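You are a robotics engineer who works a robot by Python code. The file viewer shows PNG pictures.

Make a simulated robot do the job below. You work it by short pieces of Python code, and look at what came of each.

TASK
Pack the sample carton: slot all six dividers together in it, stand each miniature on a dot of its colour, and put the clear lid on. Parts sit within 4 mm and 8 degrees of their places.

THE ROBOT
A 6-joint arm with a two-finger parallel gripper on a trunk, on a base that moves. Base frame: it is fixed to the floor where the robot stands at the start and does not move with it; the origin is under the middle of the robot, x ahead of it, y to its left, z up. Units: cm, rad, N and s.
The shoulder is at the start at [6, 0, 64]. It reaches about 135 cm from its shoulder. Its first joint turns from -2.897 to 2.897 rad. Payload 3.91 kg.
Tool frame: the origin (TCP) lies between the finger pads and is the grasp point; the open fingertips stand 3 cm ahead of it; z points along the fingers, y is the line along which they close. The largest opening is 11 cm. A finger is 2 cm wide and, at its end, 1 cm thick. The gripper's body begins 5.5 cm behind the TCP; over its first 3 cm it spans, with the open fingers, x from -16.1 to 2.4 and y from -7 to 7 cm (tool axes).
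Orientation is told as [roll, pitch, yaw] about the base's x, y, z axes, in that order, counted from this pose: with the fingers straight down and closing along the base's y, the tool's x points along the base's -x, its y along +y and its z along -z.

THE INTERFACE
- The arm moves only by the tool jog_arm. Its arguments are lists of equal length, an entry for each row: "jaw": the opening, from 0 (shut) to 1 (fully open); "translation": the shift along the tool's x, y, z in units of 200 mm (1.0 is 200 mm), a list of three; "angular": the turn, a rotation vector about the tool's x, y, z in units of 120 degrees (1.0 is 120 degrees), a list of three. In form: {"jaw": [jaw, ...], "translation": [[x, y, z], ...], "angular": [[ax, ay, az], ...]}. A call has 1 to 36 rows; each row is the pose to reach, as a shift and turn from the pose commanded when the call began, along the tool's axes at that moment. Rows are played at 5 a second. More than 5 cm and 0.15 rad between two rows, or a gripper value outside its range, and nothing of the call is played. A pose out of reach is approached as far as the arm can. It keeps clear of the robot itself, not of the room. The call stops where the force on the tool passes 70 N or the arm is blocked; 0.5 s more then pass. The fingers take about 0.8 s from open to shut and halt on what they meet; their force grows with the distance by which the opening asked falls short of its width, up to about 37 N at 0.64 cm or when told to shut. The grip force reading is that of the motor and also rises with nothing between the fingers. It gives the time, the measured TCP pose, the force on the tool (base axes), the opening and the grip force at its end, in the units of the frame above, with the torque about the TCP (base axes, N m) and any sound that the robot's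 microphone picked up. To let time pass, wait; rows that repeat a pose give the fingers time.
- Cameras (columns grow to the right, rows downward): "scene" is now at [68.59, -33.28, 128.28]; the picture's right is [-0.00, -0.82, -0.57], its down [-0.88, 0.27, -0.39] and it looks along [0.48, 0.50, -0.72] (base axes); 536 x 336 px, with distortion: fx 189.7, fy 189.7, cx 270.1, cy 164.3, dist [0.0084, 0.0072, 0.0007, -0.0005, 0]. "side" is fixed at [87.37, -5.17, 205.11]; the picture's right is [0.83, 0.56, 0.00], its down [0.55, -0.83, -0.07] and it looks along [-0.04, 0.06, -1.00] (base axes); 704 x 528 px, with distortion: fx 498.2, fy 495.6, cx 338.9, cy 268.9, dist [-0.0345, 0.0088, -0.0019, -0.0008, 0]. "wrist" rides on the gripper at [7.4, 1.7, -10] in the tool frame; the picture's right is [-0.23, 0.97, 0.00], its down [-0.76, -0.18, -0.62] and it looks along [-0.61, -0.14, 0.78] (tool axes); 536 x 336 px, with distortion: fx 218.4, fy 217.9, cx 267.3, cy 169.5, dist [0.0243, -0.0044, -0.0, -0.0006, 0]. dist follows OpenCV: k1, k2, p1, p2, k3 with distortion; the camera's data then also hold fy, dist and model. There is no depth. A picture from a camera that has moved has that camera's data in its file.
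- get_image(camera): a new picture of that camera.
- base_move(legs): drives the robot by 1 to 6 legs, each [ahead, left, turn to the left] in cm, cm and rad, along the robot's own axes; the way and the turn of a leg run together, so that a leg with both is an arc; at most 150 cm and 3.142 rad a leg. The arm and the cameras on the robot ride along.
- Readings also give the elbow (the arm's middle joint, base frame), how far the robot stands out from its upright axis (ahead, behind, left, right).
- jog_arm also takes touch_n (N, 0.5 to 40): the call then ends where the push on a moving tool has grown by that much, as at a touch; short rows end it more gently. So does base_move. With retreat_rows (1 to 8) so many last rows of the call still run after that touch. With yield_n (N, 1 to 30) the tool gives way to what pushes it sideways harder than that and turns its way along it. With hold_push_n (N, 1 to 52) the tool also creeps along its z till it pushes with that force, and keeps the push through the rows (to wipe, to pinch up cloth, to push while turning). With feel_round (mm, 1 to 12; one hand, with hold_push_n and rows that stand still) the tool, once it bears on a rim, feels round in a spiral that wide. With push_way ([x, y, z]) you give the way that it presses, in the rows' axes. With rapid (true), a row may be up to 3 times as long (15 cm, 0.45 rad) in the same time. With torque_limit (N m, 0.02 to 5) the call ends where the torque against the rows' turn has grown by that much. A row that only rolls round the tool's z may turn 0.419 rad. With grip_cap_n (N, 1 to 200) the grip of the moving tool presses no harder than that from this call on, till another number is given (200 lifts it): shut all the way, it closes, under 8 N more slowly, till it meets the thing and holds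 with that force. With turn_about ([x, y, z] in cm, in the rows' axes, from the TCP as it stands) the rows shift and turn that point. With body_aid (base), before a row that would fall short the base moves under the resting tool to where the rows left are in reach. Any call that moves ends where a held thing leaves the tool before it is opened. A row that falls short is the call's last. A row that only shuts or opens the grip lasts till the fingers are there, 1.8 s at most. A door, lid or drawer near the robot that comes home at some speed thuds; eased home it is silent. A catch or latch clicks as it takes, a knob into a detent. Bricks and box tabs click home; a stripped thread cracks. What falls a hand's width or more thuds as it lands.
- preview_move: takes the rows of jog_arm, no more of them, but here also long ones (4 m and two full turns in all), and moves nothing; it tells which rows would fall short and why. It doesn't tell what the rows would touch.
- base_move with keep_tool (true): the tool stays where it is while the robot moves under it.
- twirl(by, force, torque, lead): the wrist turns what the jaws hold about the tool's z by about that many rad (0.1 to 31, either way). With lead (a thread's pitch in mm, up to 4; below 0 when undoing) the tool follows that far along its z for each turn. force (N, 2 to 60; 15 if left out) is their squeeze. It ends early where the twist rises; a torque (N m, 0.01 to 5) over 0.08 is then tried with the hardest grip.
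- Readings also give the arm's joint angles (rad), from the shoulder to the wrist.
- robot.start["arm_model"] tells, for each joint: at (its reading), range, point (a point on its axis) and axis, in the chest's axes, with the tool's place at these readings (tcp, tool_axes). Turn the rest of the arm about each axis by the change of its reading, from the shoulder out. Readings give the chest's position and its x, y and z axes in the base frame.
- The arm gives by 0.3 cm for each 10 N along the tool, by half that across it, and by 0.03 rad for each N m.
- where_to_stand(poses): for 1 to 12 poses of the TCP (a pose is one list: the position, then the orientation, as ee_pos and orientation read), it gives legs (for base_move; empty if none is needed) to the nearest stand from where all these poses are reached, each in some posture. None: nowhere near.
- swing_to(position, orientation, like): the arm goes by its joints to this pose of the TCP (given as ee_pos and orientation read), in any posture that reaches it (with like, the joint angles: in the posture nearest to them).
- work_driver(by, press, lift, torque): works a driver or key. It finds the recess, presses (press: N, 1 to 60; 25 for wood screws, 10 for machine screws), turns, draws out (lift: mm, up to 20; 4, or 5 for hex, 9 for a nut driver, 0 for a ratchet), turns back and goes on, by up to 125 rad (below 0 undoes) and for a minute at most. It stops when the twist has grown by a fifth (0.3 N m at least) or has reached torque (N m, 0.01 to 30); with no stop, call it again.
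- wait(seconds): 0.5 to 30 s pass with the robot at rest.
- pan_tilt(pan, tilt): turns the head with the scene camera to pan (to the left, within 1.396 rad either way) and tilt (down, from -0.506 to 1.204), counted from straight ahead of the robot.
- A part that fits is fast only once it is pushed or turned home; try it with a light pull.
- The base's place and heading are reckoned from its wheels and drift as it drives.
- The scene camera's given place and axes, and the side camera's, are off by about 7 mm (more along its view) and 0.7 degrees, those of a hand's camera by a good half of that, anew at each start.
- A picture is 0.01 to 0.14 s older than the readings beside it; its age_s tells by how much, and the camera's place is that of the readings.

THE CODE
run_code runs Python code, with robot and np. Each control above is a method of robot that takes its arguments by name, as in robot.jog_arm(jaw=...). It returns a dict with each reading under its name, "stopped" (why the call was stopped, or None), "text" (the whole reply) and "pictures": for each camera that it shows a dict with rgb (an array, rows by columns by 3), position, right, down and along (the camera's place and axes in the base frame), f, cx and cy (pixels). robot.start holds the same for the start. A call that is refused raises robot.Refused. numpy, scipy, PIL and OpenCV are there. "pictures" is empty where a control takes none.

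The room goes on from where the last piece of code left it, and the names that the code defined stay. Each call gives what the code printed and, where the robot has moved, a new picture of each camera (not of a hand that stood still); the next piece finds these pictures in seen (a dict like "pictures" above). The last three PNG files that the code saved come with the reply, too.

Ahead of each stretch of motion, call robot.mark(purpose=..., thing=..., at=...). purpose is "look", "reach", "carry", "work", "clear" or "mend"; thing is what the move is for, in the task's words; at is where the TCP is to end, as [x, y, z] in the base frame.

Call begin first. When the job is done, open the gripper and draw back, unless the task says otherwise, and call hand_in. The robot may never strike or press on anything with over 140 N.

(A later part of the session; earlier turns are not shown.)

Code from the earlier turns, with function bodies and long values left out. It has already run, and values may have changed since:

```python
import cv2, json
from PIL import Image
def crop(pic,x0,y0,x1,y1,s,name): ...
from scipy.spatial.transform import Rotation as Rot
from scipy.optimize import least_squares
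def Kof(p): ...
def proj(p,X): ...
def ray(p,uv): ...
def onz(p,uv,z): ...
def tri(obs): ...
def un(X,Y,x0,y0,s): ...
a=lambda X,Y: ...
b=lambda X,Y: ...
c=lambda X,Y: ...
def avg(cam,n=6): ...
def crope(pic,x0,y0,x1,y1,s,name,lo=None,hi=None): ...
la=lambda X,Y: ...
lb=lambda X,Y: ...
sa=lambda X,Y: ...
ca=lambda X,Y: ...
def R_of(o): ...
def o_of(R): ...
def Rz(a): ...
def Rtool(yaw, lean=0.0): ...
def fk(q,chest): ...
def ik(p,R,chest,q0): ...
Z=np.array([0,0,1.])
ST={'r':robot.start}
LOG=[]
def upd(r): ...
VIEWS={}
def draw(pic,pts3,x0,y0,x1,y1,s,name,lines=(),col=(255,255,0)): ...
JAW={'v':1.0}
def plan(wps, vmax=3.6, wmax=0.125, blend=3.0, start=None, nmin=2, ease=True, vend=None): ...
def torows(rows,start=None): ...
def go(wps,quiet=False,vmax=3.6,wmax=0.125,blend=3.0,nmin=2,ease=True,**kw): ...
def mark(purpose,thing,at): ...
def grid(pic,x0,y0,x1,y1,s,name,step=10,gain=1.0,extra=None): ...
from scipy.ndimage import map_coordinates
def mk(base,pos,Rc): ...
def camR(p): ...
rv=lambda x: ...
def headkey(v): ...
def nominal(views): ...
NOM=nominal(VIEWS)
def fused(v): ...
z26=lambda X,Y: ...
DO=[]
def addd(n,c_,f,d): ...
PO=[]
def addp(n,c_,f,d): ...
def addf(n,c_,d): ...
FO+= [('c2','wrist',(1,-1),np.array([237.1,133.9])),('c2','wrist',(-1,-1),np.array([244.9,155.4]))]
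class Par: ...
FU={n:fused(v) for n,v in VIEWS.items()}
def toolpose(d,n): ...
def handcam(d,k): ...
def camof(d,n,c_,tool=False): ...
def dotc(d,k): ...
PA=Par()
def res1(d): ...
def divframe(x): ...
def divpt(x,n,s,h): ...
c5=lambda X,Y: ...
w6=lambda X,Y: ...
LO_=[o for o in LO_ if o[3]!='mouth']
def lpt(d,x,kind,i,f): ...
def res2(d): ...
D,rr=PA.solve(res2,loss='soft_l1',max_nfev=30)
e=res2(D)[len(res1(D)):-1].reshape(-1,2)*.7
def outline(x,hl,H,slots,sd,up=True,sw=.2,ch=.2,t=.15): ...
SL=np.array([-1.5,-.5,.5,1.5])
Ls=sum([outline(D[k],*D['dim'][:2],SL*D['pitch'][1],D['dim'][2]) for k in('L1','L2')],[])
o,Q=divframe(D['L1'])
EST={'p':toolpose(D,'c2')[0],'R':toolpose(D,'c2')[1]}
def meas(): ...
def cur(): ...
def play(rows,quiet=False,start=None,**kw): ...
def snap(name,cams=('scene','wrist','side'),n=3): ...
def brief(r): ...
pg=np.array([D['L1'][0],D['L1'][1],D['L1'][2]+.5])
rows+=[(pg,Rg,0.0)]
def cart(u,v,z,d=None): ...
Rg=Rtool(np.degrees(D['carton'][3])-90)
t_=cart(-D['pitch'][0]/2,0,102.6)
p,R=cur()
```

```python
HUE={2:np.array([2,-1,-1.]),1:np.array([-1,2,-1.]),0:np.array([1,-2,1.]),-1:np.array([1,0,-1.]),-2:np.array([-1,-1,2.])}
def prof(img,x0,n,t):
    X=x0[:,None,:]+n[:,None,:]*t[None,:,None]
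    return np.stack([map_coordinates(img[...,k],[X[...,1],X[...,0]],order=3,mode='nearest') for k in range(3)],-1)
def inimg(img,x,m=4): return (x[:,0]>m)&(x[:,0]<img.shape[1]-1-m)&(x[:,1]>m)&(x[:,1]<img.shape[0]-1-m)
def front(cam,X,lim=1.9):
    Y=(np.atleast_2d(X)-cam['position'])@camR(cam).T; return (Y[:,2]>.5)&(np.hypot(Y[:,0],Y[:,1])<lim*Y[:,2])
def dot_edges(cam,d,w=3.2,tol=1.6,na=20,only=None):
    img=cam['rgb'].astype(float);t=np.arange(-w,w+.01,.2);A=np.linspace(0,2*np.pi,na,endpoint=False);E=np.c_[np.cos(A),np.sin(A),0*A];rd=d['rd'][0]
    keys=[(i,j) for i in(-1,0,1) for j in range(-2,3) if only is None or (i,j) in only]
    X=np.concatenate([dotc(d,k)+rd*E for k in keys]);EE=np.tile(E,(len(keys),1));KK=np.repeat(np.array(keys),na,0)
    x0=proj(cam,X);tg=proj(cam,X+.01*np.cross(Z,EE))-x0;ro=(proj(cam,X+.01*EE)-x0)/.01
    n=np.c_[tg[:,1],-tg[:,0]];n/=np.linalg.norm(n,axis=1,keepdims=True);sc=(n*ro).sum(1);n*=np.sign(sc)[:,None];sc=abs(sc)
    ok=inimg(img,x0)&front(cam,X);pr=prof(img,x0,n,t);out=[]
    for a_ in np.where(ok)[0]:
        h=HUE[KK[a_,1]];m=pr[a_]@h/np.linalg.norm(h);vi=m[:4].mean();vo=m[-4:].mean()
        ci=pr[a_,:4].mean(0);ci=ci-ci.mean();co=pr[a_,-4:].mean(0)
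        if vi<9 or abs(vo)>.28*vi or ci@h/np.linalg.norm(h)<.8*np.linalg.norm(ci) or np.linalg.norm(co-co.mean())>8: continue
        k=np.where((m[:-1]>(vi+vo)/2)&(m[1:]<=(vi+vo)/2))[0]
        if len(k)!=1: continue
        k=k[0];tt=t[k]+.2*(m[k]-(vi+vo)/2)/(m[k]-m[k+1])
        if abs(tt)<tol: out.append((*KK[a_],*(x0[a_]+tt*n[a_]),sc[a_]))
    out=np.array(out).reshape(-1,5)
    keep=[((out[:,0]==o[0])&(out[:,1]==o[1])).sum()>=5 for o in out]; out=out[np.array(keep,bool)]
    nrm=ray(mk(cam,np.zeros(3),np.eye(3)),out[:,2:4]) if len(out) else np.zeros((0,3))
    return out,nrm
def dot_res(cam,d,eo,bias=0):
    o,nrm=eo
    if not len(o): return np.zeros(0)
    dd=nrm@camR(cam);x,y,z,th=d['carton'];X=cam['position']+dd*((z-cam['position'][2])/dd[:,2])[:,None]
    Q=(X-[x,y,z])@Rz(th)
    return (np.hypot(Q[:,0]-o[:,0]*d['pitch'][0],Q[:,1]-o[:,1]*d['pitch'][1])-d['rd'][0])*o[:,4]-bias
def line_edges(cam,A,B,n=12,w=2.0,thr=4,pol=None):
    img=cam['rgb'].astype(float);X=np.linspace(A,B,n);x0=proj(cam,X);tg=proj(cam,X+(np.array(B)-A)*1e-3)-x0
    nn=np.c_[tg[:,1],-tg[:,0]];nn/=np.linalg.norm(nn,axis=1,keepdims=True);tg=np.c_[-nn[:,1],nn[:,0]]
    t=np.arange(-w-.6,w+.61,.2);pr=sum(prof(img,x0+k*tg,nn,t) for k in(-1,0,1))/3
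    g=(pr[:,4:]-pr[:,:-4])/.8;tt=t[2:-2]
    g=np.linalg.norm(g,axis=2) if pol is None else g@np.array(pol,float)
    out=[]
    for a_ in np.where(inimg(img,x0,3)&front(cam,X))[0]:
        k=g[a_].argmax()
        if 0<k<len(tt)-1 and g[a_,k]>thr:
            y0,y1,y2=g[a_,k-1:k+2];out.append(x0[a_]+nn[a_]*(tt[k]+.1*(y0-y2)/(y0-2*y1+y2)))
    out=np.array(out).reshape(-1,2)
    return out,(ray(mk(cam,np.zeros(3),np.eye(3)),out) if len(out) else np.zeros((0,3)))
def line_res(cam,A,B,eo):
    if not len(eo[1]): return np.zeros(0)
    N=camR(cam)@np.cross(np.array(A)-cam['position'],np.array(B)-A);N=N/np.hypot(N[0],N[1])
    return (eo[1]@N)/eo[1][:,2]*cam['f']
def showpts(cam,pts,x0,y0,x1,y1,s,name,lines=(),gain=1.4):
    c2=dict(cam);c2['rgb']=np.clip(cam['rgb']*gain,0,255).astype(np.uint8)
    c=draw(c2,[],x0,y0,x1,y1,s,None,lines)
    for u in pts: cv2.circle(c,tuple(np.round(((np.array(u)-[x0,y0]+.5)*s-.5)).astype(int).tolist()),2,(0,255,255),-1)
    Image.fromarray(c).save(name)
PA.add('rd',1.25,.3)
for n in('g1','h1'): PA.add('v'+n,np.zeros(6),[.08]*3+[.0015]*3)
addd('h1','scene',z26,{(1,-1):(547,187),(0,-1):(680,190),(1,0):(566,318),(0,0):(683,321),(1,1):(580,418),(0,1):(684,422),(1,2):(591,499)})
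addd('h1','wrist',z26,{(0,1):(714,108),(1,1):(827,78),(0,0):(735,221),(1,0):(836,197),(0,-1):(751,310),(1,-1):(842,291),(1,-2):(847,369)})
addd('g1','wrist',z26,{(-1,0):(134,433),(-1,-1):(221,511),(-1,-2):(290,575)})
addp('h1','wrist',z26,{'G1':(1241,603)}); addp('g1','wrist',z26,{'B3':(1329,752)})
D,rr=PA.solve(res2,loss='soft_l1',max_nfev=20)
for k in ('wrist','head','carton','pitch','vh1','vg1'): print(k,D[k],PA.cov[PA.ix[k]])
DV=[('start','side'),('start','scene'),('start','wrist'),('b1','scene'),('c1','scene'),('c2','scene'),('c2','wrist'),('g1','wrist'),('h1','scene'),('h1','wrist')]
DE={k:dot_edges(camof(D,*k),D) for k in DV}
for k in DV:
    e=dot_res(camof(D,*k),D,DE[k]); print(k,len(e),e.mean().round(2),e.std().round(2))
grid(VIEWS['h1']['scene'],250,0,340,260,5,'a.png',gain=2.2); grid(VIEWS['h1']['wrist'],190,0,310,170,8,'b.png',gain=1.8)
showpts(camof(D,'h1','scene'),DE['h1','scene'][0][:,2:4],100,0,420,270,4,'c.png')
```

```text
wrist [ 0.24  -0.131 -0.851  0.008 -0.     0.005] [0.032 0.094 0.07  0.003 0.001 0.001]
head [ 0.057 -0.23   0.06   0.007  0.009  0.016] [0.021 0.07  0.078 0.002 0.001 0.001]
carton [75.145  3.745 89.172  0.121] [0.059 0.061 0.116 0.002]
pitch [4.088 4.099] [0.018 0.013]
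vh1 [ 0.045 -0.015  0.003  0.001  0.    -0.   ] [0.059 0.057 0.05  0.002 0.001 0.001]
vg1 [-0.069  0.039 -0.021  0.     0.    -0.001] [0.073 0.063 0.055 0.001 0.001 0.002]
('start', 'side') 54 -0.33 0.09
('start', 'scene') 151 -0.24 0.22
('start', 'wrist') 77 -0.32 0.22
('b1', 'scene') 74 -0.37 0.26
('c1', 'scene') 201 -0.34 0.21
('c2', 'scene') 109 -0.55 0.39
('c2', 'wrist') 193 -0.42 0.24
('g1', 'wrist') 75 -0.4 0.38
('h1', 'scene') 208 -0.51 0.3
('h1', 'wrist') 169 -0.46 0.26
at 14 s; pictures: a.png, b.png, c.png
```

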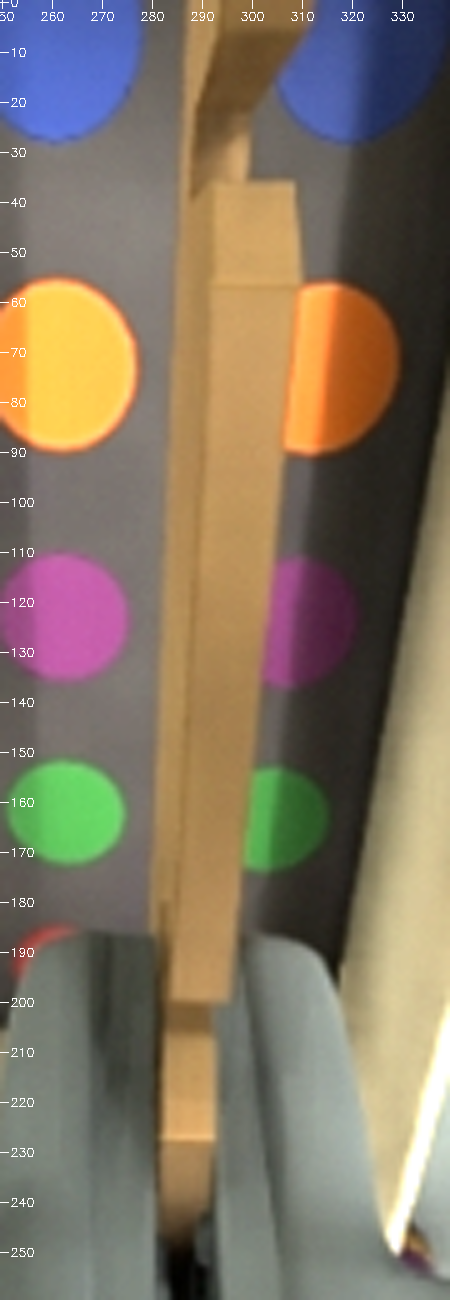

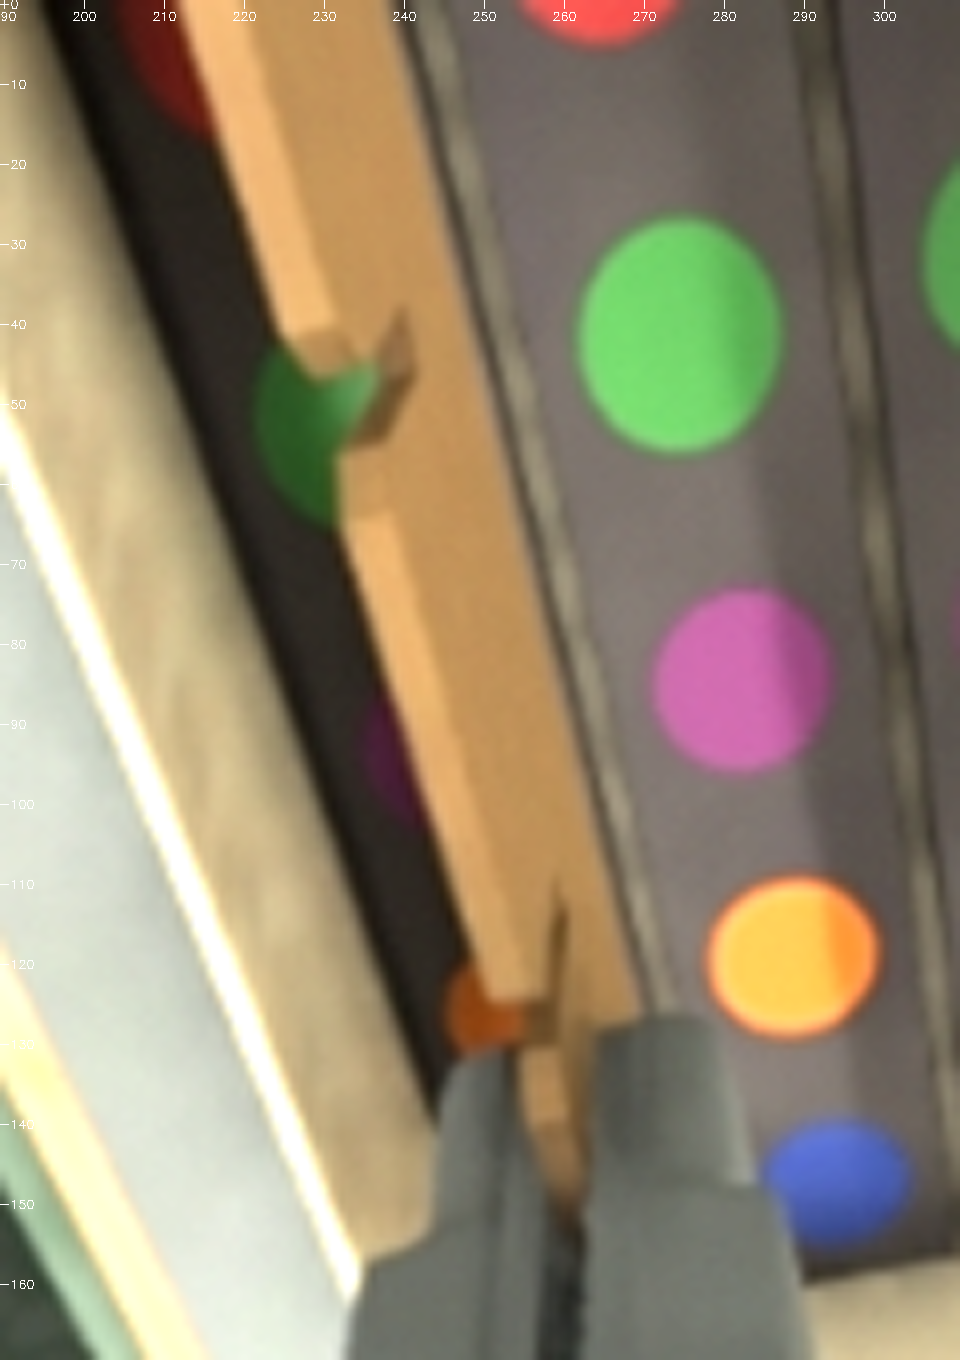

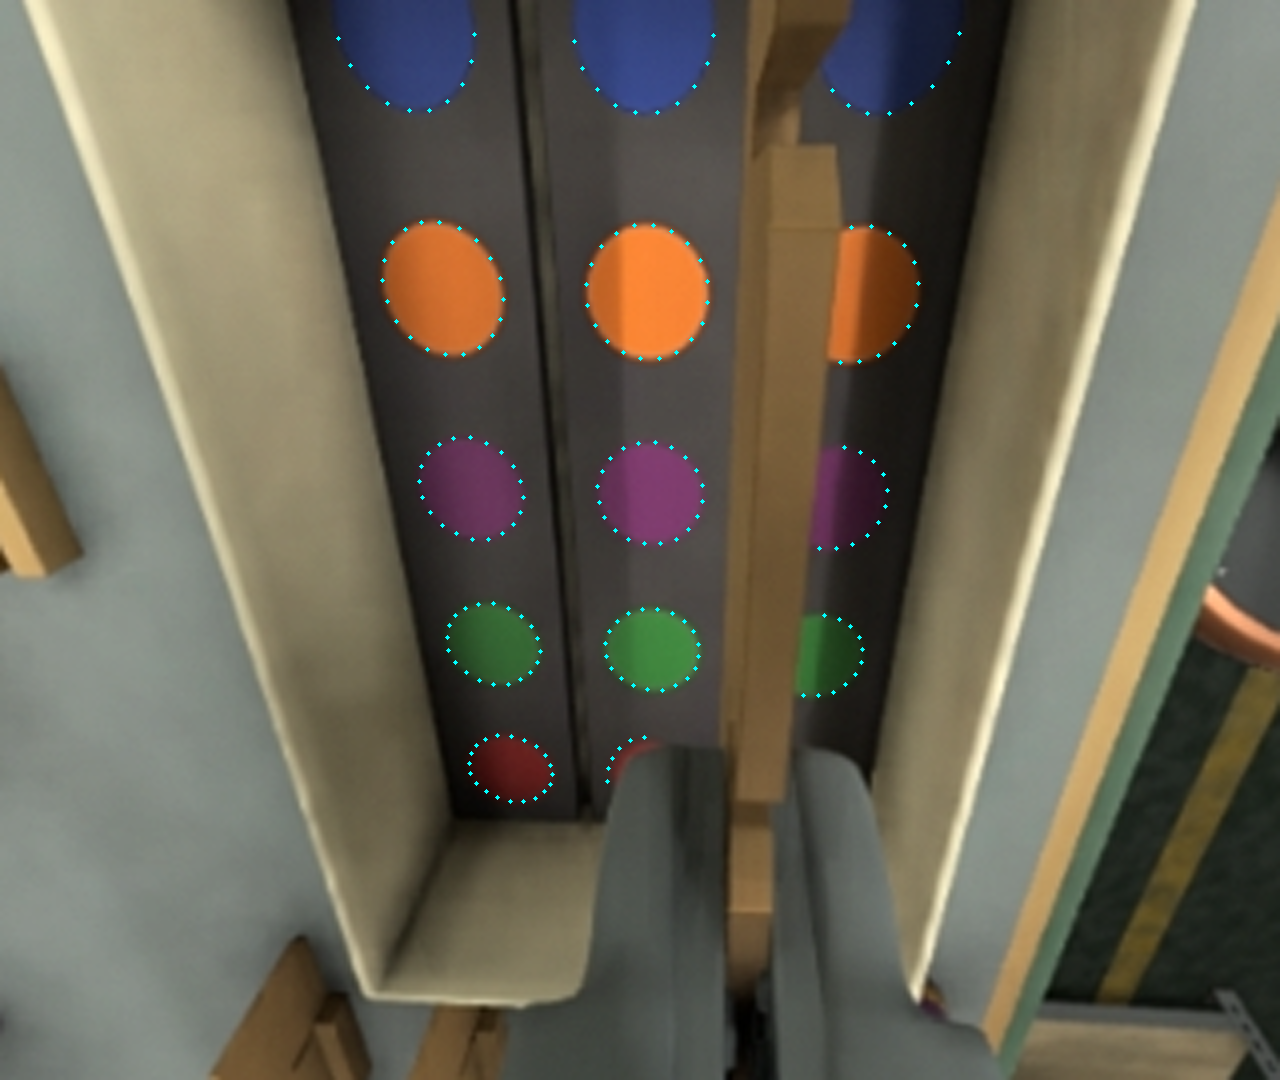

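```python
MT=np.array([[0,1,0],[1,0,0],[0,0,-1.]])
def heldpt(x,n,s,h): return MT@divpt(x,n,s,h)
s5=lambda X,Y:un(X,Y,250,0,5); w8=lambda X,Y:un(X,Y,190,0,8)
# cam, slot index, side(+1 = larger s), level ('t' top,'c' chamfer end,'b' bottom), face, px
HO=[('scene',-1.5,1,'t',1,s5(213,285)),('scene',-1.5,1,'t',-1,s5(303,285)),('scene',-1.5,1,'c',1,s5(213,182)),('scene',-1.5,1,'c',-1,s5(294,182)),
('scene',-.5,-1,'t',1,s5(171,1001)),('scene',-.5,-1,'t',-1,s5(230,1001)),('scene',-.5,1,'t',1,s5(161,1139)),('scene',-.5,1,'t',-1,s5(215,1139)),('scene',-.5,1,'c',-1,s5(212,1035)),
('wrist',1.5,1,'t',-1,w8(283,338)),('wrist',1.5,1,'t',1,w8(338,325)),('wrist',1.5,-1,'t',-1,w8(338,522)),('wrist',1.5,-1,'t',1,w8(390,510)),('wrist',1.5,-1,'c',-1,w8(336,455)),
('wrist',1.5,1,'b',1,w8(403,308)),('wrist',1.5,-1,'b',1,w8(416,375)),('wrist',.5,1,'t',-1,w8(492,1003)),('wrist',.5,-1,'t',-1,w8(527,1128)),('wrist',.5,-1,'t',1,w8(566,1120)),('wrist',.5,-1,'c',-1,w8(521,1050))]
L2O=[('g1','scene',-1.5,-1,'b',-1,z26(208,47)),('g1','scene',-1.5,1,'b',-1,z26(231,94)),('g1','scene',-1.5,1,'b',1,z26(203,94)),('g1','scene',-.5,-1,'t',1,z26(135,497)),('g1','scene',-.5,-1,'t',-1,z26(166,498)),
('g1','scene',-.5,1,'t',1,z26(191,571)),('g1','scene',-.5,1,'t',-1,z26(217,571)),('g1','scene',.5,-1,'t',1,z26(307,725)),('g1','scene',.5,-1,'t',-1,z26(326,726)),('g1','scene',.5,1,'t',1,z26(334,763)),('g1','scene',.5,1,'t',-1,z26(353,763)),('g1','scene',1.5,-1,'t',-1,z26(411,849)),
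('g1','scene',-.5,1,'b',-1,z26(365,422)),('g1','wrist',1.5,-1,'t',1,z26(969,76)),('g1','wrist',1.5,-1,'t',-1,z26(950,79)),('g1','wrist',.5,1,'t',1,z26(958,261)),('g1','wrist',.5,1,'t',-1,z26(942,263)),('g1','wrist',-.5,1,'t',1,z26(947,422))]
PA.add('held',[0,0,-.5,0,0,0],[.06,.5,.5,.006,.006,.01]);PA.add('slot',[.2,.3,.3,.15],[.2,.3,.3,.1]);PA.add('rim',[6.4,10.5,95.0,.25],[1,1,1,.2]);PA.add('groove',[2.05,.2],[.3,.2]);PA.add('bias',[0,0,0],.4)
def slotsh(d,i,side,lv):
    sw,cs_,chh,t=d['slot']; return i*d['pitch'][1]+side*(sw+(cs_ if lv=='t' else 0)),{'t':0,'c':chh,'b':d['dim'][2]}[lv]
def rimpt(d,su,sv,inner=0,z=None):
    hu,hv,zr,t=d['rim']; return cart(su*(hu-inner*t),sv*(hv-inner*t),zr if z is None else z,d)
RO=[('h1','scene',1,1,0,z26(497,650)),('h1','scene',-1,1,0,z26(858,653)),('h1','wrist',1,-1,0,z26(934,473)),('c2','scene',1,1,0,z26(1003,659)),('c2','wrist',-1,-1,0,un(636,1116,0,0,5)),('c2','wrist',1,1,0,un(472,18,0,0,5)),
('c1','scene',1,-1,0,c5(908,560)),('c1','scene',-1,-1,0,c5(1336,823)),('c1','scene',-1,1,0,c5(948,1180)),('c1','wrist',1,-1,0,z26(837,93)),('g1','wrist',-1,-1,0,z26(191,738)),
('start','side',-1,1,0,un(415,619,230,60,5)),('start','side',1,1,0,un(669,748,230,60,5)),('start','side',1,-1,0,un(453,1166,230,60,5)),('start','side',-1,-1,0,un(196,1030,230,60,5))]
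LE=[]
CI={'scene':0,'wrist':1,'side':2}
def res3(d):
    C={};out=[]
    def cam(n,c_,t=False):
        if (n,c_,t) not in C: C[n,c_,t]=camof(d,n,c_,t)
        return C[n,c_,t]
    for k in DV: out.append(dot_res(cam(*k),d,DE[k],d['bias'][CI[k[1]]])/.3)
    for n,c_,k,u in DO:
        if c_=='side': out.append((proj(cam(n,c_),dotc(d,k))[0]-u)/.4)
    for n,c_,k,u in PO: out.append((proj(cam(n,c_),np.r_[d[k],d['capz']])[0]-u)/.6)
    for n,c_,k,u in FO: out.append((proj(cam(n,c_,True),[k[0]*d['tip'][0],k[1]*(VIEWS[n]['w']/2+d['tip'][1]),d['tip'][2]])[0]-u)/1.2)
    for n,c_,k,kind,i,f,u in LO_: out.append((proj(cam(n,c_),lpt(d,d[k],kind,i,f))[0]-u)/.7)
    out.append([(d['L1'][2]-d['L2'][2])/.02])
    for c_,i,sd_,lv,f,u in HO: out.append((proj(cam('h1',c_,True),heldpt(d['held'],f*d['slot'][3],*slotsh(d,i,sd_,lv)))[0]-u)/.5)
    for n,c_,i,sd_,lv,f,u in L2O: out.append((proj(cam(n,c_),divpt(d['L2'],f*d['slot'][3],*slotsh(d,i,sd_,lv)))[0]-u)/.7)
    for n,c_,su,sv,inn,u in RO: out.append((proj(cam(n,c_),rimpt(d,su,sv,inn))[0]-u)/.7)
    for n,c_,tl,fn,eo,sg in LE: out.append(line_res(cam(n,c_,tl),*fn(d),eo)/sg)
    return np.concatenate(out)
import time;t0=time.time()
D,rr=PA.solve(res3,loss='soft_l1',max_nfev=12)
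def hl_(f,h,s0,s1): return lambda d:(heldpt(d['held'],f*d['slot'][3],s0,h*d['dim'][1]),heldpt(d['held'],f*d['slot'][3],s1,h*d['dim'][1]))
def gl_(g,sd_,v0,v1): return lambda d:(cart(g*d['groove'][0]+sd_*d['groove'][1],v0,d['carton'][2],d),cart(g*d['groove'][0]+sd_*d['groove'][1],v1,d['carton'][2],d))
def addl(n,c_,tl,fn,sg=.4,**kw):
    eo=line_edges(camof(D,n,c_,tl),*fn(D),**kw); LE.append((n,c_,tl,fn,eo,sg)); e=line_res(camof(D,n,c_,tl),*fn(D),eo); print(n,c_,len(e),e.round(1))
addl('h1','scene',True,hl_(-1,0,-5.4,-2.7),pol=None); addl('h1','scene',True,hl_(1,1,-7,-0.5)); addl('h1','wrist',True,hl_(-1,0,2.8,5.4),n=8); addl('h1','wrist',True,hl_(-1,0,6.9,8),n=5); addl('h1','wrist',True,hl_(1,1,0,8))
addl('c2','wrist',False,gl_(-1,-1,-9,9),w=1.3,sg=.6);addl('c2','wrist',False,gl_(-1,1,-9,9),w=1.3,sg=.6)
D,rr=PA.solve(res3,loss='soft_l1',max_nfev=12)
for k in ('wrist','head','carton','pitch','rd','bias','capz','tip','L1','L2','dim','slot','held','rim','groove','vh1','vg1','vc2'): print(k,D[k],PA.cov[PA.ix[k]])
for k in DV:
    e=dot_res(camof(D,*k),D,DE[k],D['bias'][CI[k[1]]]); print(k,len(e),e.mean().round(2),e.std().round(2))
for c_,i,sd_,lv,f,u in HO: print(c_,i,sd_,lv,f,proj(camof(D,'h1',c_,True),heldpt(D['held'],f*D['slot'][3],*slotsh(D,i,sd_,lv)))[0]-u)
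for n,c_,tl,fn,eo,sg in LE: print(n,c_,line_res(camof(D,n,c_,tl),*fn(D),eo).round(1))
print(time.time()-t0)
```

```text
h1 scene 12 [-0.2  0.1 -0.1 -0.   0.  -0.1 -0.2 -0.4 -0.3 -0.3 -0.5 -0.3]
h1 scene 12 [ 0.8 -1.3  0.2  0.4  0.6  0.5  0.5  0.3  0.1  0.1 -0.   0.2]
Traceback (most recent call last):
  File "code18", line 46, in <module>
    addl('h1','scene',True,hl_(-1,0,-5.4,-2.7),pol=None); addl('h1','scene',True,hl_(1,1,-7,-0.5)); addl('h1','wrist',True,hl_(-1,0,2.8,5.4),n=8); addl('h1','wrist',True,hl_(-1,0,6.9,8),n=5); addl('h1','wrist',True,hl_(1,1,0,8))
                                                                                                    ~~~~^^^^^^^^^^^^^^^^^^^^^^^^^^^^^^^^^^^^^^^^^
TypeError: addl() got multiple values for argument 'n'
at 14 s; pictures: none, as the robot has not moved
```

```python
def addl(vn,c_,tl,fn,sg=.4,**kw):
    eo=line_edges(camof(D,vn,c_,tl),*fn(D),**kw); LE.append((vn,c_,tl,fn,eo,sg)); e=line_res(camof(D,vn,c_,tl),*fn(D),eo); print(vn,c_,len(e),e.round(1))
addl('h1','wrist',True,hl_(-1,0,2.8,5.4),n=8); addl('h1','wrist',True,hl_(-1,0,6.9,8),n=5); addl('h1','wrist',True,hl_(1,1,0,8))
addl('c2','wrist',False,gl_(-1,-1,-9,9),w=1.3,sg=.6);addl('c2','wrist',False,gl_(-1,1,-9,9),w=1.3,sg=.6)
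D,rr=PA.solve(res3,loss='soft_l1',max_nfev=12)
for k in ('wrist','head','carton','pitch','rd','bias','capz','tip','L1','L2','dim','slot','held','rim','groove','vh1','vg1','vc2'): print(k,D[k],PA.cov[PA.ix[k]])
for k in DV:
    e=dot_res(camof(D,*k),D,DE[k],D['bias'][CI[k[1]]]); print(k,len(e),e.mean().round(2),e.std().round(2))
for c_,i,sd_,lv,f,u in HO: print(c_,i,sd_,lv,f,proj(camof(D,'h1',c_,True),heldpt(D['held'],f*D['slot'][3],*slotsh(D,i,sd_,lv)))[0]-u)
for n,c_,tl,fn,eo,sg in LE: print(n,c_,line_res(camof(D,n,c_,tl),*fn(D),eo).round(1))
def held_in_carton(d,p,R,x,hl,H):
    cx,cy,cz,th=d['carton']
    return np.array([Rz(th).T@(p+R@heldpt(x,0,s,h)-[cx,cy,cz]) for s,h in((-hl,H),(0,H),(hl,H),(0,0))])
p,R=toolpose(D,'h1'); print(p,o_of(R),VIEWS['h1']['est'][0]); print(held_in_carton(D,p,R,D['held'],*D['dim'][:2]))
```

```text
h1 wrist 8 [-0.5 -0.6 -0.6 -0.6 -0.7 -0.8 -0.8 -0.8]
h1 wrist 4 [-1.  -0.9 -1.1 -1. ]
h1 wrist 11 [0.8 0.7 0.9 0.8 0.9 0.8 0.9 1.1 0.9 1.1 1.1]
c2 wrist 12 [0.3 0.2 0.3 0.4 0.4 0.3 0.3 0.4 0.3 0.3 0.3 0.2]
c2 wrist 12 [ 0.1  0.1 -0.   0.1  0.   0.1  0.2  0.1  0.2  0.3  0.2  0.4]
wrist [ 0.246 -0.071 -0.889  0.007  0.     0.006] [0.021 0.041 0.036 0.001 0.001 0.001]
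head [ 0.036 -0.202  0.012  0.006  0.008  0.017] [0.019 0.038 0.04  0.001 0.001 0.001]
carton [75.118  3.726 89.235  0.123] [0.053 0.063 0.091 0.001]
pitch [4.085 4.088] [0.01 0.01]
rd [1.2] [0.004]
bias [-0.062 -0.021 -0.127] [0.024 0.026 0.045]
capz [97.644] [0.079]
tip [0.925 0.078 2.819] [0.021 0.021 0.062]
L1 [90.944  5.718 94.201  0.126 -0.004  0.   ] [0.063 0.077 0.084 0.003 0.012 0.002]
L2 [96.902  6.426 94.202  0.12   0.     0.   ] [0.063 0.069 0.082 0.002 0.009 0.002]
dim [10.055  6.234  2.644  0.174] [0.054 0.086 0.029 0.05 ]
slot [0.195 0.304 0.504 0.146] [0.007 0.007 0.021 0.003]
held [-0.042  0.038 -0.352  0.002 -0.004  0.01 ] [0.017 0.023 0.056 0.001 0.002 0.006]
rim [ 6.347 10.411 95.013  0.25 ] [0.035 0.038 0.087 0.2  ]
groove [2.013 0.189] [0.019 0.018]
vh1 [ 0.036 -0.038 -0.037  0.001  0.     0.   ] [0.053 0.059 0.043 0.001 0.001 0.001]
vg1 [-0.046  0.077  0.031  0.    -0.    -0.001] [0.055 0.063 0.05  0.001 0.001 0.001]
vc2 [-0.046  0.116 -0.016  0.001  0.001 -0.   ] [0.053 0.064 0.044 0.001 0.001 0.001]
('start', 'side') 54 -0.0 0.06
('start', 'scene') 151 -0.03 0.12
('start', 'wrist') 77 -0.06 0.15
('b1', 'scene') 74 0.02 0.1
('c1', 'scene') 201 -0.03 0.16
('c2', 'scene') 109 0.02 0.09
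('c2', 'wrist') 193 0.0 0.09
('g1', 'wrist') 75 0.04 0.1
('h1', 'scene') 208 0.04 0.22
('h1', 'wrist') 169 -0.01 0.14
scene -1.5 1 t 1 [ 0.119 -0.257]
scene -1.5 1 t -1 [-0.078 -0.064]
scene -1.5 1 c 1 [-0.198 -0.044]
scene -1.5 1 c -1 [-0.017  0.063]
scene -0.5 -1 t 1 [-0.187 -0.262]
scene -0.5 -1 t -1 [-0.225  0.195]
scene -0.5 1 t 1 [ 0.135 -0.099]
scene -0.5 1 t -1 [-0.051  0.369]
scene -0.5 1 c -1 [ 0.314 -0.013]
wrist 1.5 1 t -1 [ 0.013 -0.047]
wrist 1.5 1 t 1 [-0.479 -0.126]
wrist 1.5 -1 t -1 [0.664 1.236]
wrist 1.5 -1 t 1 [0.172 1.241]
wrist 1.5 -1 c -1 [ 0.163 -0.11 ]
wrist 1.5 1 b 1 [-0.245 -0.68 ]
wrist 1.5 -1 b 1 [ 0.326 -0.874]
wrist 0.5 1 t -1 [-0.401 -0.153]
wrist 0.5 -1 t -1 [-0.107 -0.682]
wrist 0.5 -1 t 1 [-0.127 -0.629]
wrist 0.5 -1 c -1 [-0.283  0.233]
h1 scene [-0.1  0.2  0.1  0.2  0.3  0.1  0.1 -0.1 -0.   0.  -0.2  0.1]
h1 scene [ 0.1 -2.  -0.5 -0.2  0.1 -0.   0.  -0.2 -0.4 -0.3 -0.4 -0.2]
h1 wrist [-0.  -0.1 -0.1 -0.1 -0.1 -0.2 -0.2 -0.1]
h1 wrist [-0.2 -0.1 -0.3 -0.1]
h1 wrist [0.3 0.2 0.3 0.3 0.4 0.3 0.4 0.6 0.5 0.6 0.7]
c2 wrist [ 0.1  0.   0.1  0.1  0.1  0.1  0.   0.1 -0.  -0.1 -0.1 -0.2]
c2 wrist [-0.   0.  -0.1 -0.  -0.1 -0.   0.  -0.   0.   0.   0.   0.1]
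[ 73.287   3.456 102.521] [ 0.004 -0.002 -1.451] [ 73.179   3.463 102.6  ]
[[ -1.852 -10.008   6.618]
 [ -1.837   0.047   6.701]
 [ -1.822  10.101   6.785]
 [ -1.891  -0.005  12.935]]
at 14 s; pictures: none, as the robot has not moved
```

```python
def localize(n,verbose=True,extra=None,sp=.1):
    global D
    D=dict(D); D['v'+n]=np.zeros(6); cams=[c_ for c_ in('scene','wrist') if c_ in VIEWS[n] and (c_=='wrist' or headkey(VIEWS[n]) in NOM)]
    for it,(w,tol) in enumerate(((5.5,3.6),(3.2,1.2))):
        E={c_:dot_edges(camof(D,n,c_),D,w=w,tol=tol) for c_ in cams}
        def f(x):
            d=dict(D);d['v'+n]=x
            return np.concatenate([dot_res(camof(d,n,c_),d,E[c_],d['bias'][CI[c_]])/.35 for c_ in cams]+[x/np.array([sp]*3+[.002]*3)]+([extra(d)] if extra else []))
        s=least_squares(f,D['v'+n],loss='soft_l1',x_scale=[1,1,1,.03,.03,.03]); D['v'+n]=s.x
    for c_ in cams: DE[n,c_]=E[c_]
    p,R=toolpose(D,n)
    if verbose:
        print(n,[(c_,len(E[c_][0]),round(float(np.std(dot_res(camof(D,n,c_),D,E[c_]))),2) if len(E[c_][0]) else None) for c_ in cams],'sd',np.sqrt(np.diag(np.linalg.inv(s.jac.T@s.jac))))
        print('   pose',p,o_of(R),'minus aim',p-VIEWS[n]['est'][0],Rot.from_matrix(R@VIEWS[n]['est'][1].T).as_rotvec(),'minus read',s.x[:3])
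    return p,R
def adopt(n):
    p,R=toolpose(D,n); EST.update(p=p,R=R)
def pose_for(x,H,u,v,zb,quarter=0):
    # tool pose that sets the held divider upright with the middle of its bottom edge at carton (u,v), height zb
    o,Q=divframe(x); Rd=Rz(D['carton'][3]+quarter*np.pi/2); R=Rd@(MT@Q).T
    return cart(u,v,zb)-R@heldpt(x,0,0,H),R
HELD=D['held'].copy(); HELD[5]=.004; HL,HH=10.05,6.2; FZ=D['carton'][2]; PT=4.087
adopt('h1')
pt,Rt=pose_for(HELD,HH,-PT/2,0,FZ+.55); p,R=cur(); print(pt,o_of(Rt),p)
go([(np.r_[pt[:2],p[2]-.4],Rt),(pt,Rt)],vmax=.8,blend=.1,touch_n=4)
snap('h2'); p,R=localize('h2'); print(held_in_carton(D,p,R,HELD,HL,HH))
for i,c_ in enumerate(['scene','wrist']): crope(VIEWS['h2'][c_],100,0,440,260,4,'abc'[i]+'.png',0,150)
```

```text
[73.138  3.444 96.336] [-0.004 -0.004 -1.449] [ 73.287   3.456 102.521]
t 17.6 pos [73.17, 3.48, 96.26] ori [-0.006, -0.004, -1.45] F [0.4, 0.2, 0.6] T [-0.03, 0.0, -0.01] w 0.17 gf 37.3 stopped None
   rows 11 read-aim [ 0.032  0.036 -0.076] [-0.     0.002 -0.001]
h2 [('scene', 170, 0.14), ('wrist', 182, 0.11)] sd [0.009 0.006 0.005 0.001 0.001 0.   ]
   pose [73.183  3.475 96.266] [-0.005 -0.003 -1.451] minus aim [ 0.045  0.031 -0.07 ] [ 0.001  0.001 -0.002] minus read [-0.005  0.033  0.009]
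[[ -2.017 -10.016   0.466]
 [ -1.998   0.034   0.48 ]
 [ -1.978  10.084   0.493]
 [ -1.995   0.026   6.68 ]]
at 18 s; pictures: scene, wrist, side, a.png, b.png
```

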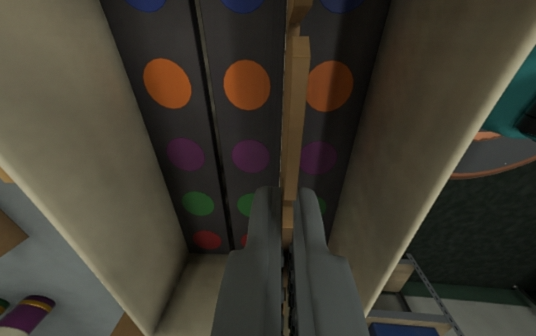

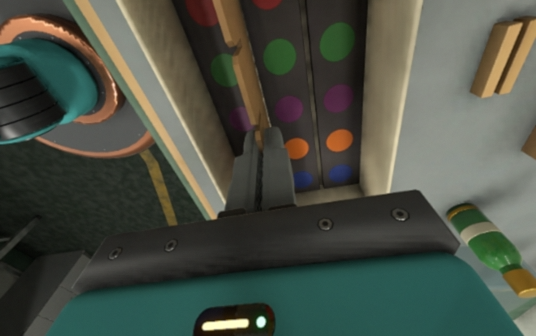

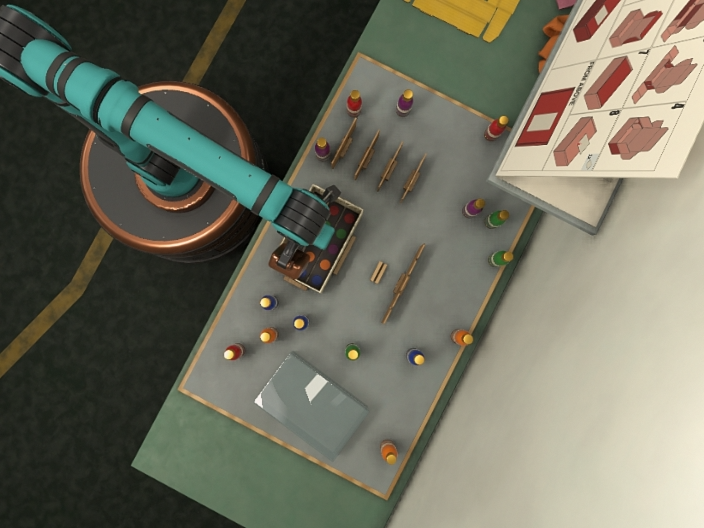

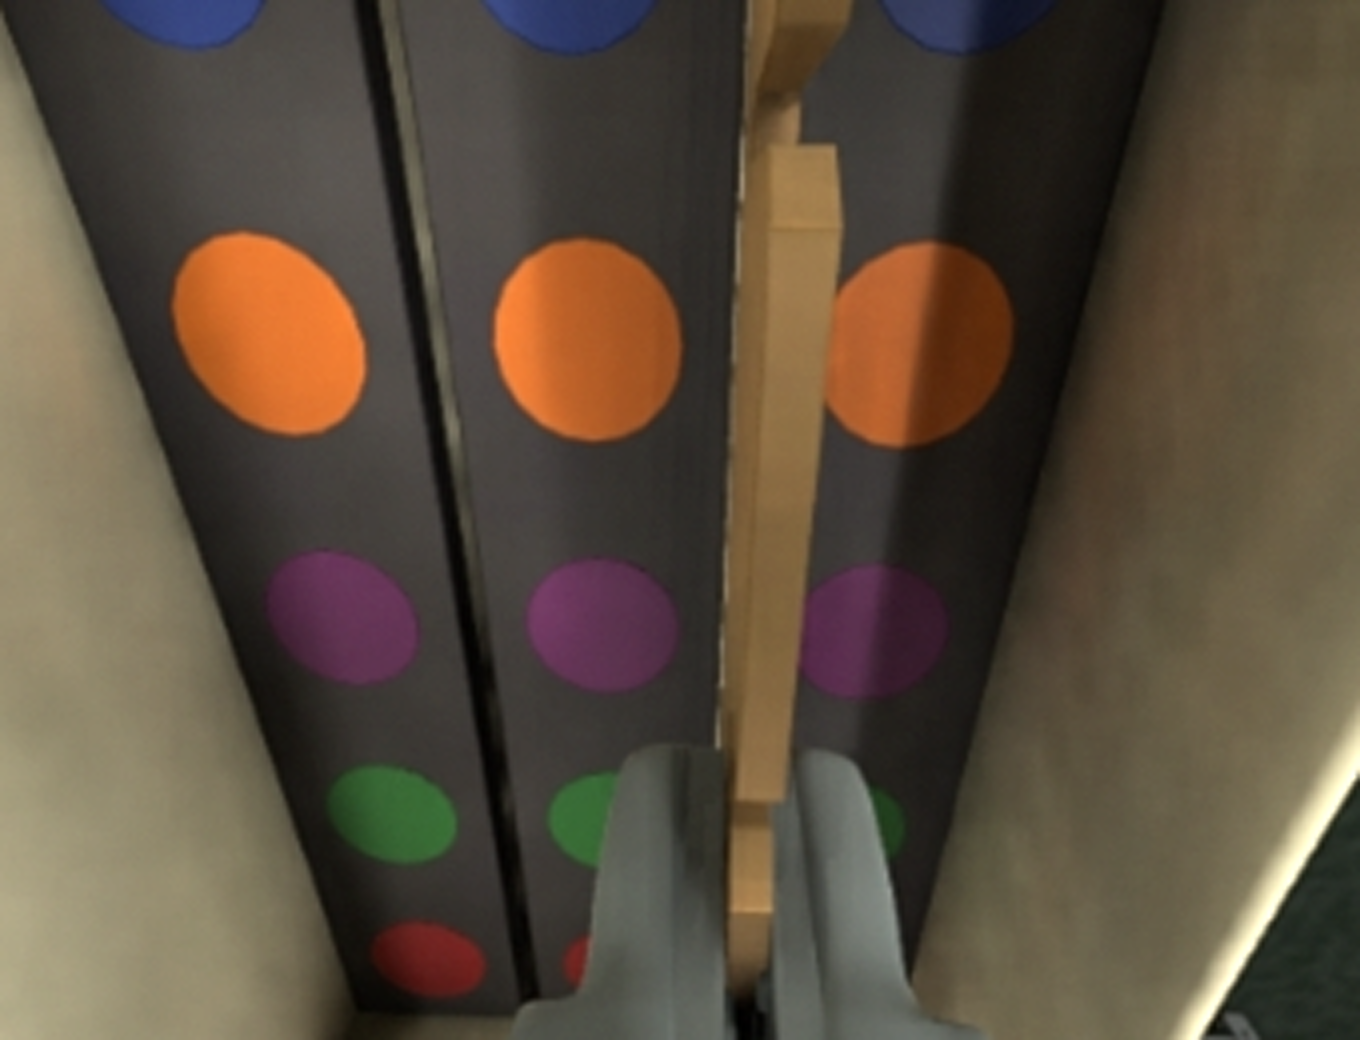

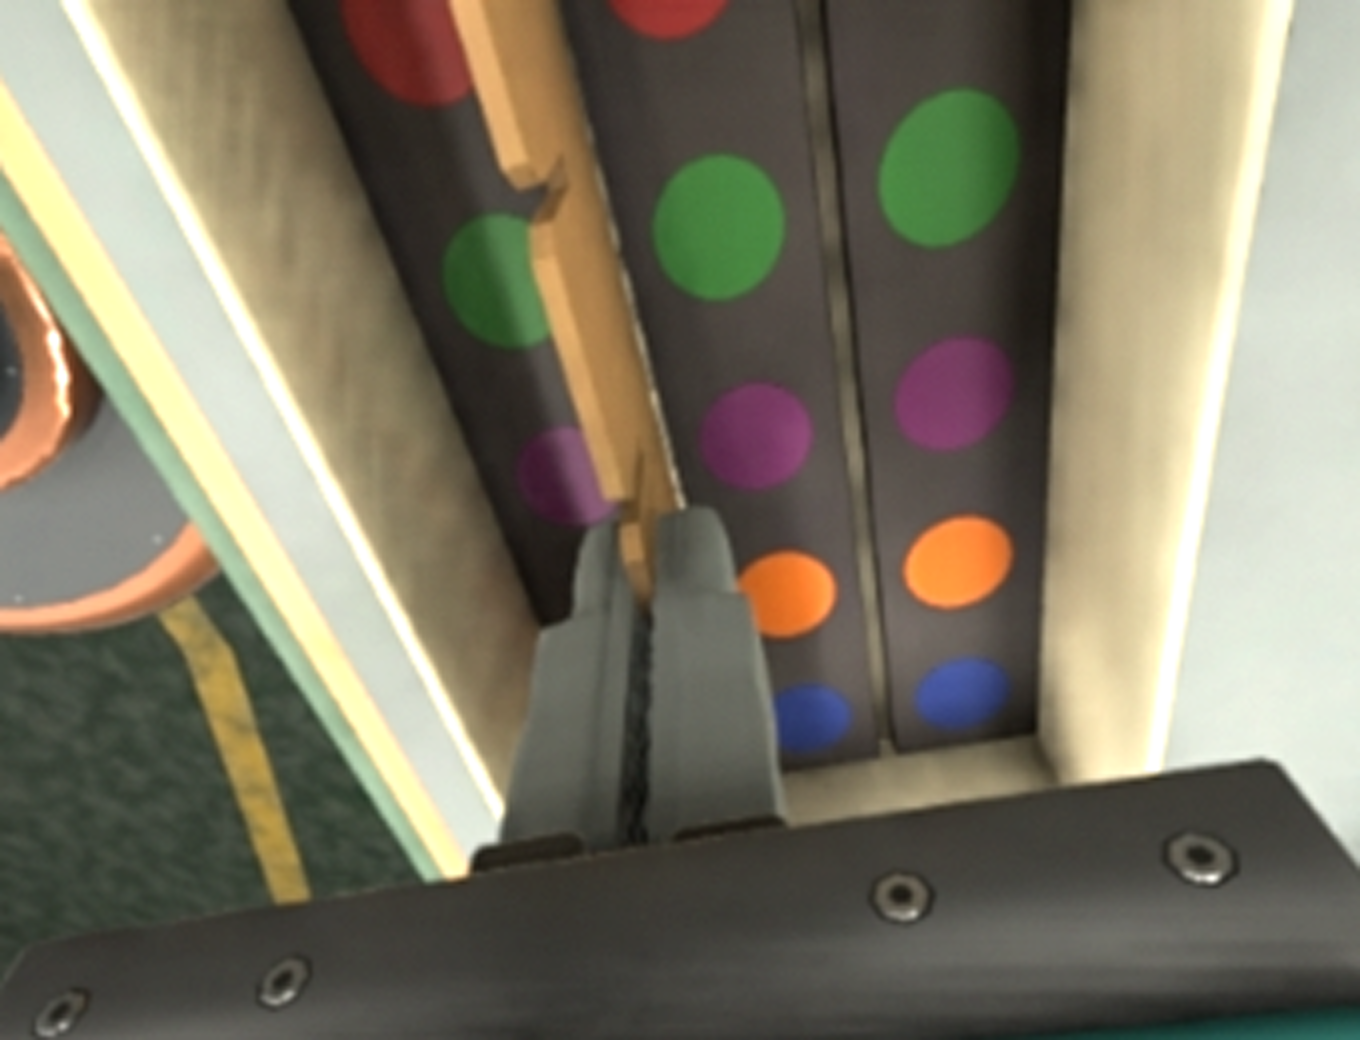

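```python
def strip(cam,f,us,vs):
    # mean colour profile across carton-u on the floor plane
    X=np.array([[f(u,v) for u in us] for v in vs]); x=proj(cam,X.reshape(-1,3)); img=cam['rgb'].astype(float).mean(2)
    return map_coordinates(img,[x[:,1],x[:,0]],order=3).reshape(len(vs),len(us))
us=np.arange(1.6,2.5,.04); np.set_printoptions(linewidth=220)
print(us.round(2))
for c_,vs in(('scene',np.linspace(-7,-3,20)),('scene',np.linspace(2,8,20)),('wrist',np.linspace(2,8,20)),('wrist',np.linspace(-8,-2,20))):
    print(c_,strip(camof(D,'h2',c_),lambda u,v:cart(u,v,FZ),us,vs).mean(0).round(0).astype(int))
us=np.arange(-2.2,-1.5,.03); print(us.round(2))
for c_,vs in(('scene',np.linspace(-7,-3,20)),('scene',np.linspace(-2,1,20)),('wrist',np.linspace(0,7,20))):
    print(c_,strip(camof(D,'h2',c_),lambda u,v:cart(u,v,FZ),us,vs).mean(0).round(0).astype(int))
```

```text
[1.6  1.64 1.68 1.72 1.76 1.8  1.84 1.88 1.92 1.96 2.   2.04 2.08 2.12 2.16 2.2  2.24 2.28 2.32 2.36 2.4  2.44 2.48]
scene [45 45 46 45 40 44 53 56 57 51 29 12  9 10 10 13 23 38 46 48 48 48 48]
scene [34 35 35 33 29 22 15 11 10  9  7  5  4  4  4  7 13 22 29 32 32 32 32]
wrist [38 36 36 34 32 31 34 37 39 38 38 37 37 33 26 18 17 23 29 33 33 33 33]
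wrist [56 55 54 53 53 54 57 62 65 67 68 68 65 60 51 43 40 42 48 54 58 58 58]
[-2.2  -2.17 -2.14 -2.11 -2.08 -2.05 -2.02 -1.99 -1.96 -1.93 -1.9  -1.87 -1.84 -1.81 -1.78 -1.75 -1.72 -1.69 -1.66 -1.63 -1.6  -1.57 -1.54 -1.51]
scene [54 52 52 51 51 51 50 50 50 50 52 55 46 29 22 23 25 26 26 26 26 25 25 26]
scene [51 52 52 52 52 52 52 51 50 52 56 56 46 32 24 23 25 26 26 26 26 26 26 25]
wrist [63 61 60 58 56 54 54 54 57 59 61 60 54 46 37 30 27 26 26 27 28 28 29 29]
at 18 s; pictures: none, as the robot has not moved
```

```python
adopt('h2'); GR=2.03
pt,Rt=pose_for(HELD,HH,-GR,0,FZ-1.35); p,R=cur()
mark('work','long divider',pt+[0,0,.3])
go([(np.r_[pt[:2],p[2]-.2],Rt),(pt,Rt)],vmax=.3,blend=.05,ease=False,touch_n=7)
snap('h3'); p,R=localize('h3'); print(held_in_carton(D,p,R,HELD,HL,HH))
```

```text
t 19.7 pos [73.19, 3.45, 94.98] ori [-0.004, -0.004, -1.45] F [0.8, 0.3, 1.0] T [-0.02, -0.02, -0.01] w 0.17 gf 36.8 stopped stopped in row 7: the force on the tool changed by as much as was asked; the commanded pose now lies on the row's line, as far along as the tool got
   > stopped in row 7: the force on the tool changed by as much as was asked; the commanded pose now lies on the row's line, as far along as the tool got
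   rows 7 read-aim [0.039 0.005 0.544] [ 0.    -0.    -0.001]
h3 [('scene', 167, 0.13), ('wrist', 183, 0.16)] sd [0.007 0.004 0.005 0.001 0.001 0.   ]
   pose [73.124  3.454 94.974] [-0.005 -0.002 -1.451] minus aim [-0.066  0.004 -0.006] [ 0.001  0.001 -0.001] minus read [-0.036  0.048 -0.035]
[[ -2.079 -10.028  -0.828]
 [ -2.059   0.022  -0.812]
 [ -2.038  10.072  -0.797]
 [ -2.056   0.013   5.388]]
at 20 s; pictures: scene, wrist, side
```

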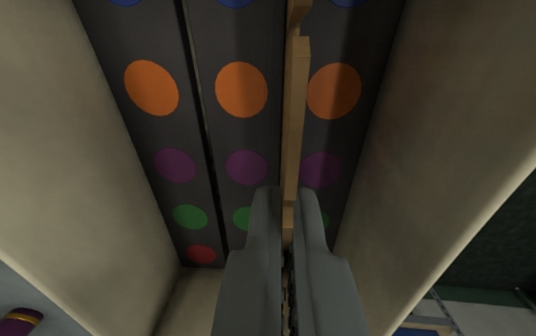

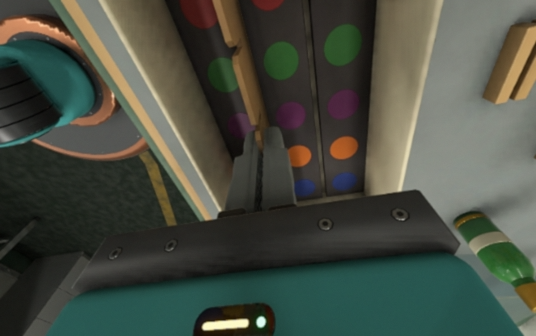

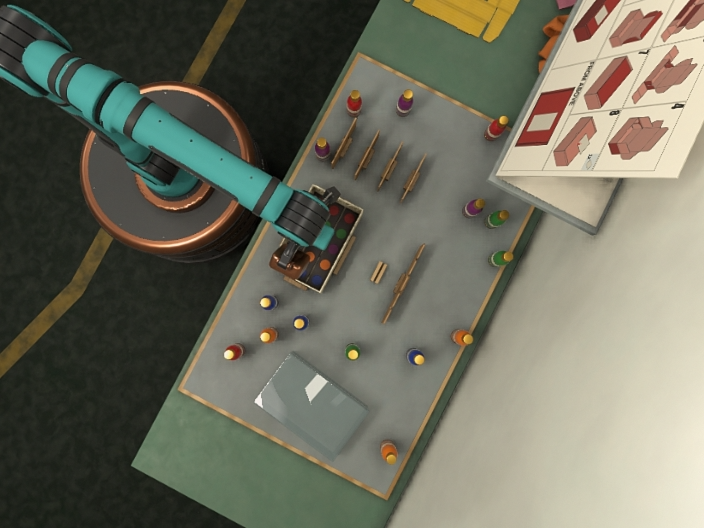

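```python
adopt('h3'); p,R=cur()
mark('clear','long divider',p+[0,0,5])
play([(p,R,.16)],quiet=True)
Rg=Rtool(np.degrees(0.121)-90); pg=np.array([D['L2'][0],D['L2'][1],D['L2'][2]+.4])
mark('reach','second long divider',pg)
rows=plan([(p+[0,0,6.5],R,.2),(pg+[0,0,6.5],Rg,.24),(pg,Rg,.2)],blend=2.5)
play(rows); snap('g2a')
p,R=localize('g2a')
Ls=outline(D['L2'],HL,HH,SL*PT,2.64,ch=.3)
showpts(camof(D,'g2a','scene'),[],150,0,420,336,4,'a.png',Ls); showpts(camof(D,'g2a','wrist'),[],150,0,420,230,4,'b.png',Ls)
```

```text
t 23.6 pos [96.99, 6.5, 94.6] ori [-0.001, 0.005, -1.448] F [0.0, -0.1, -0.1] T [-0.03, 0.01, 0.0] w 2.23 gf 0.0 stopped None
   rows 13 read-aim [ 0.088  0.074 -0.002] [0.005 0.002 0.002]
g2a [('scene', 0, None), ('wrist', 0, None)] sd [0.1   0.1   0.1   0.002 0.002 0.002]
   pose [97.069  6.513 94.581] [-0.002  0.004 -1.449] minus aim [ 0.168  0.088 -0.02 ] [0.004 0.002 0.001] minus read [0. 0. 0.]
at 24 s; pictures: scene, wrist, side, a.png, b.png
```

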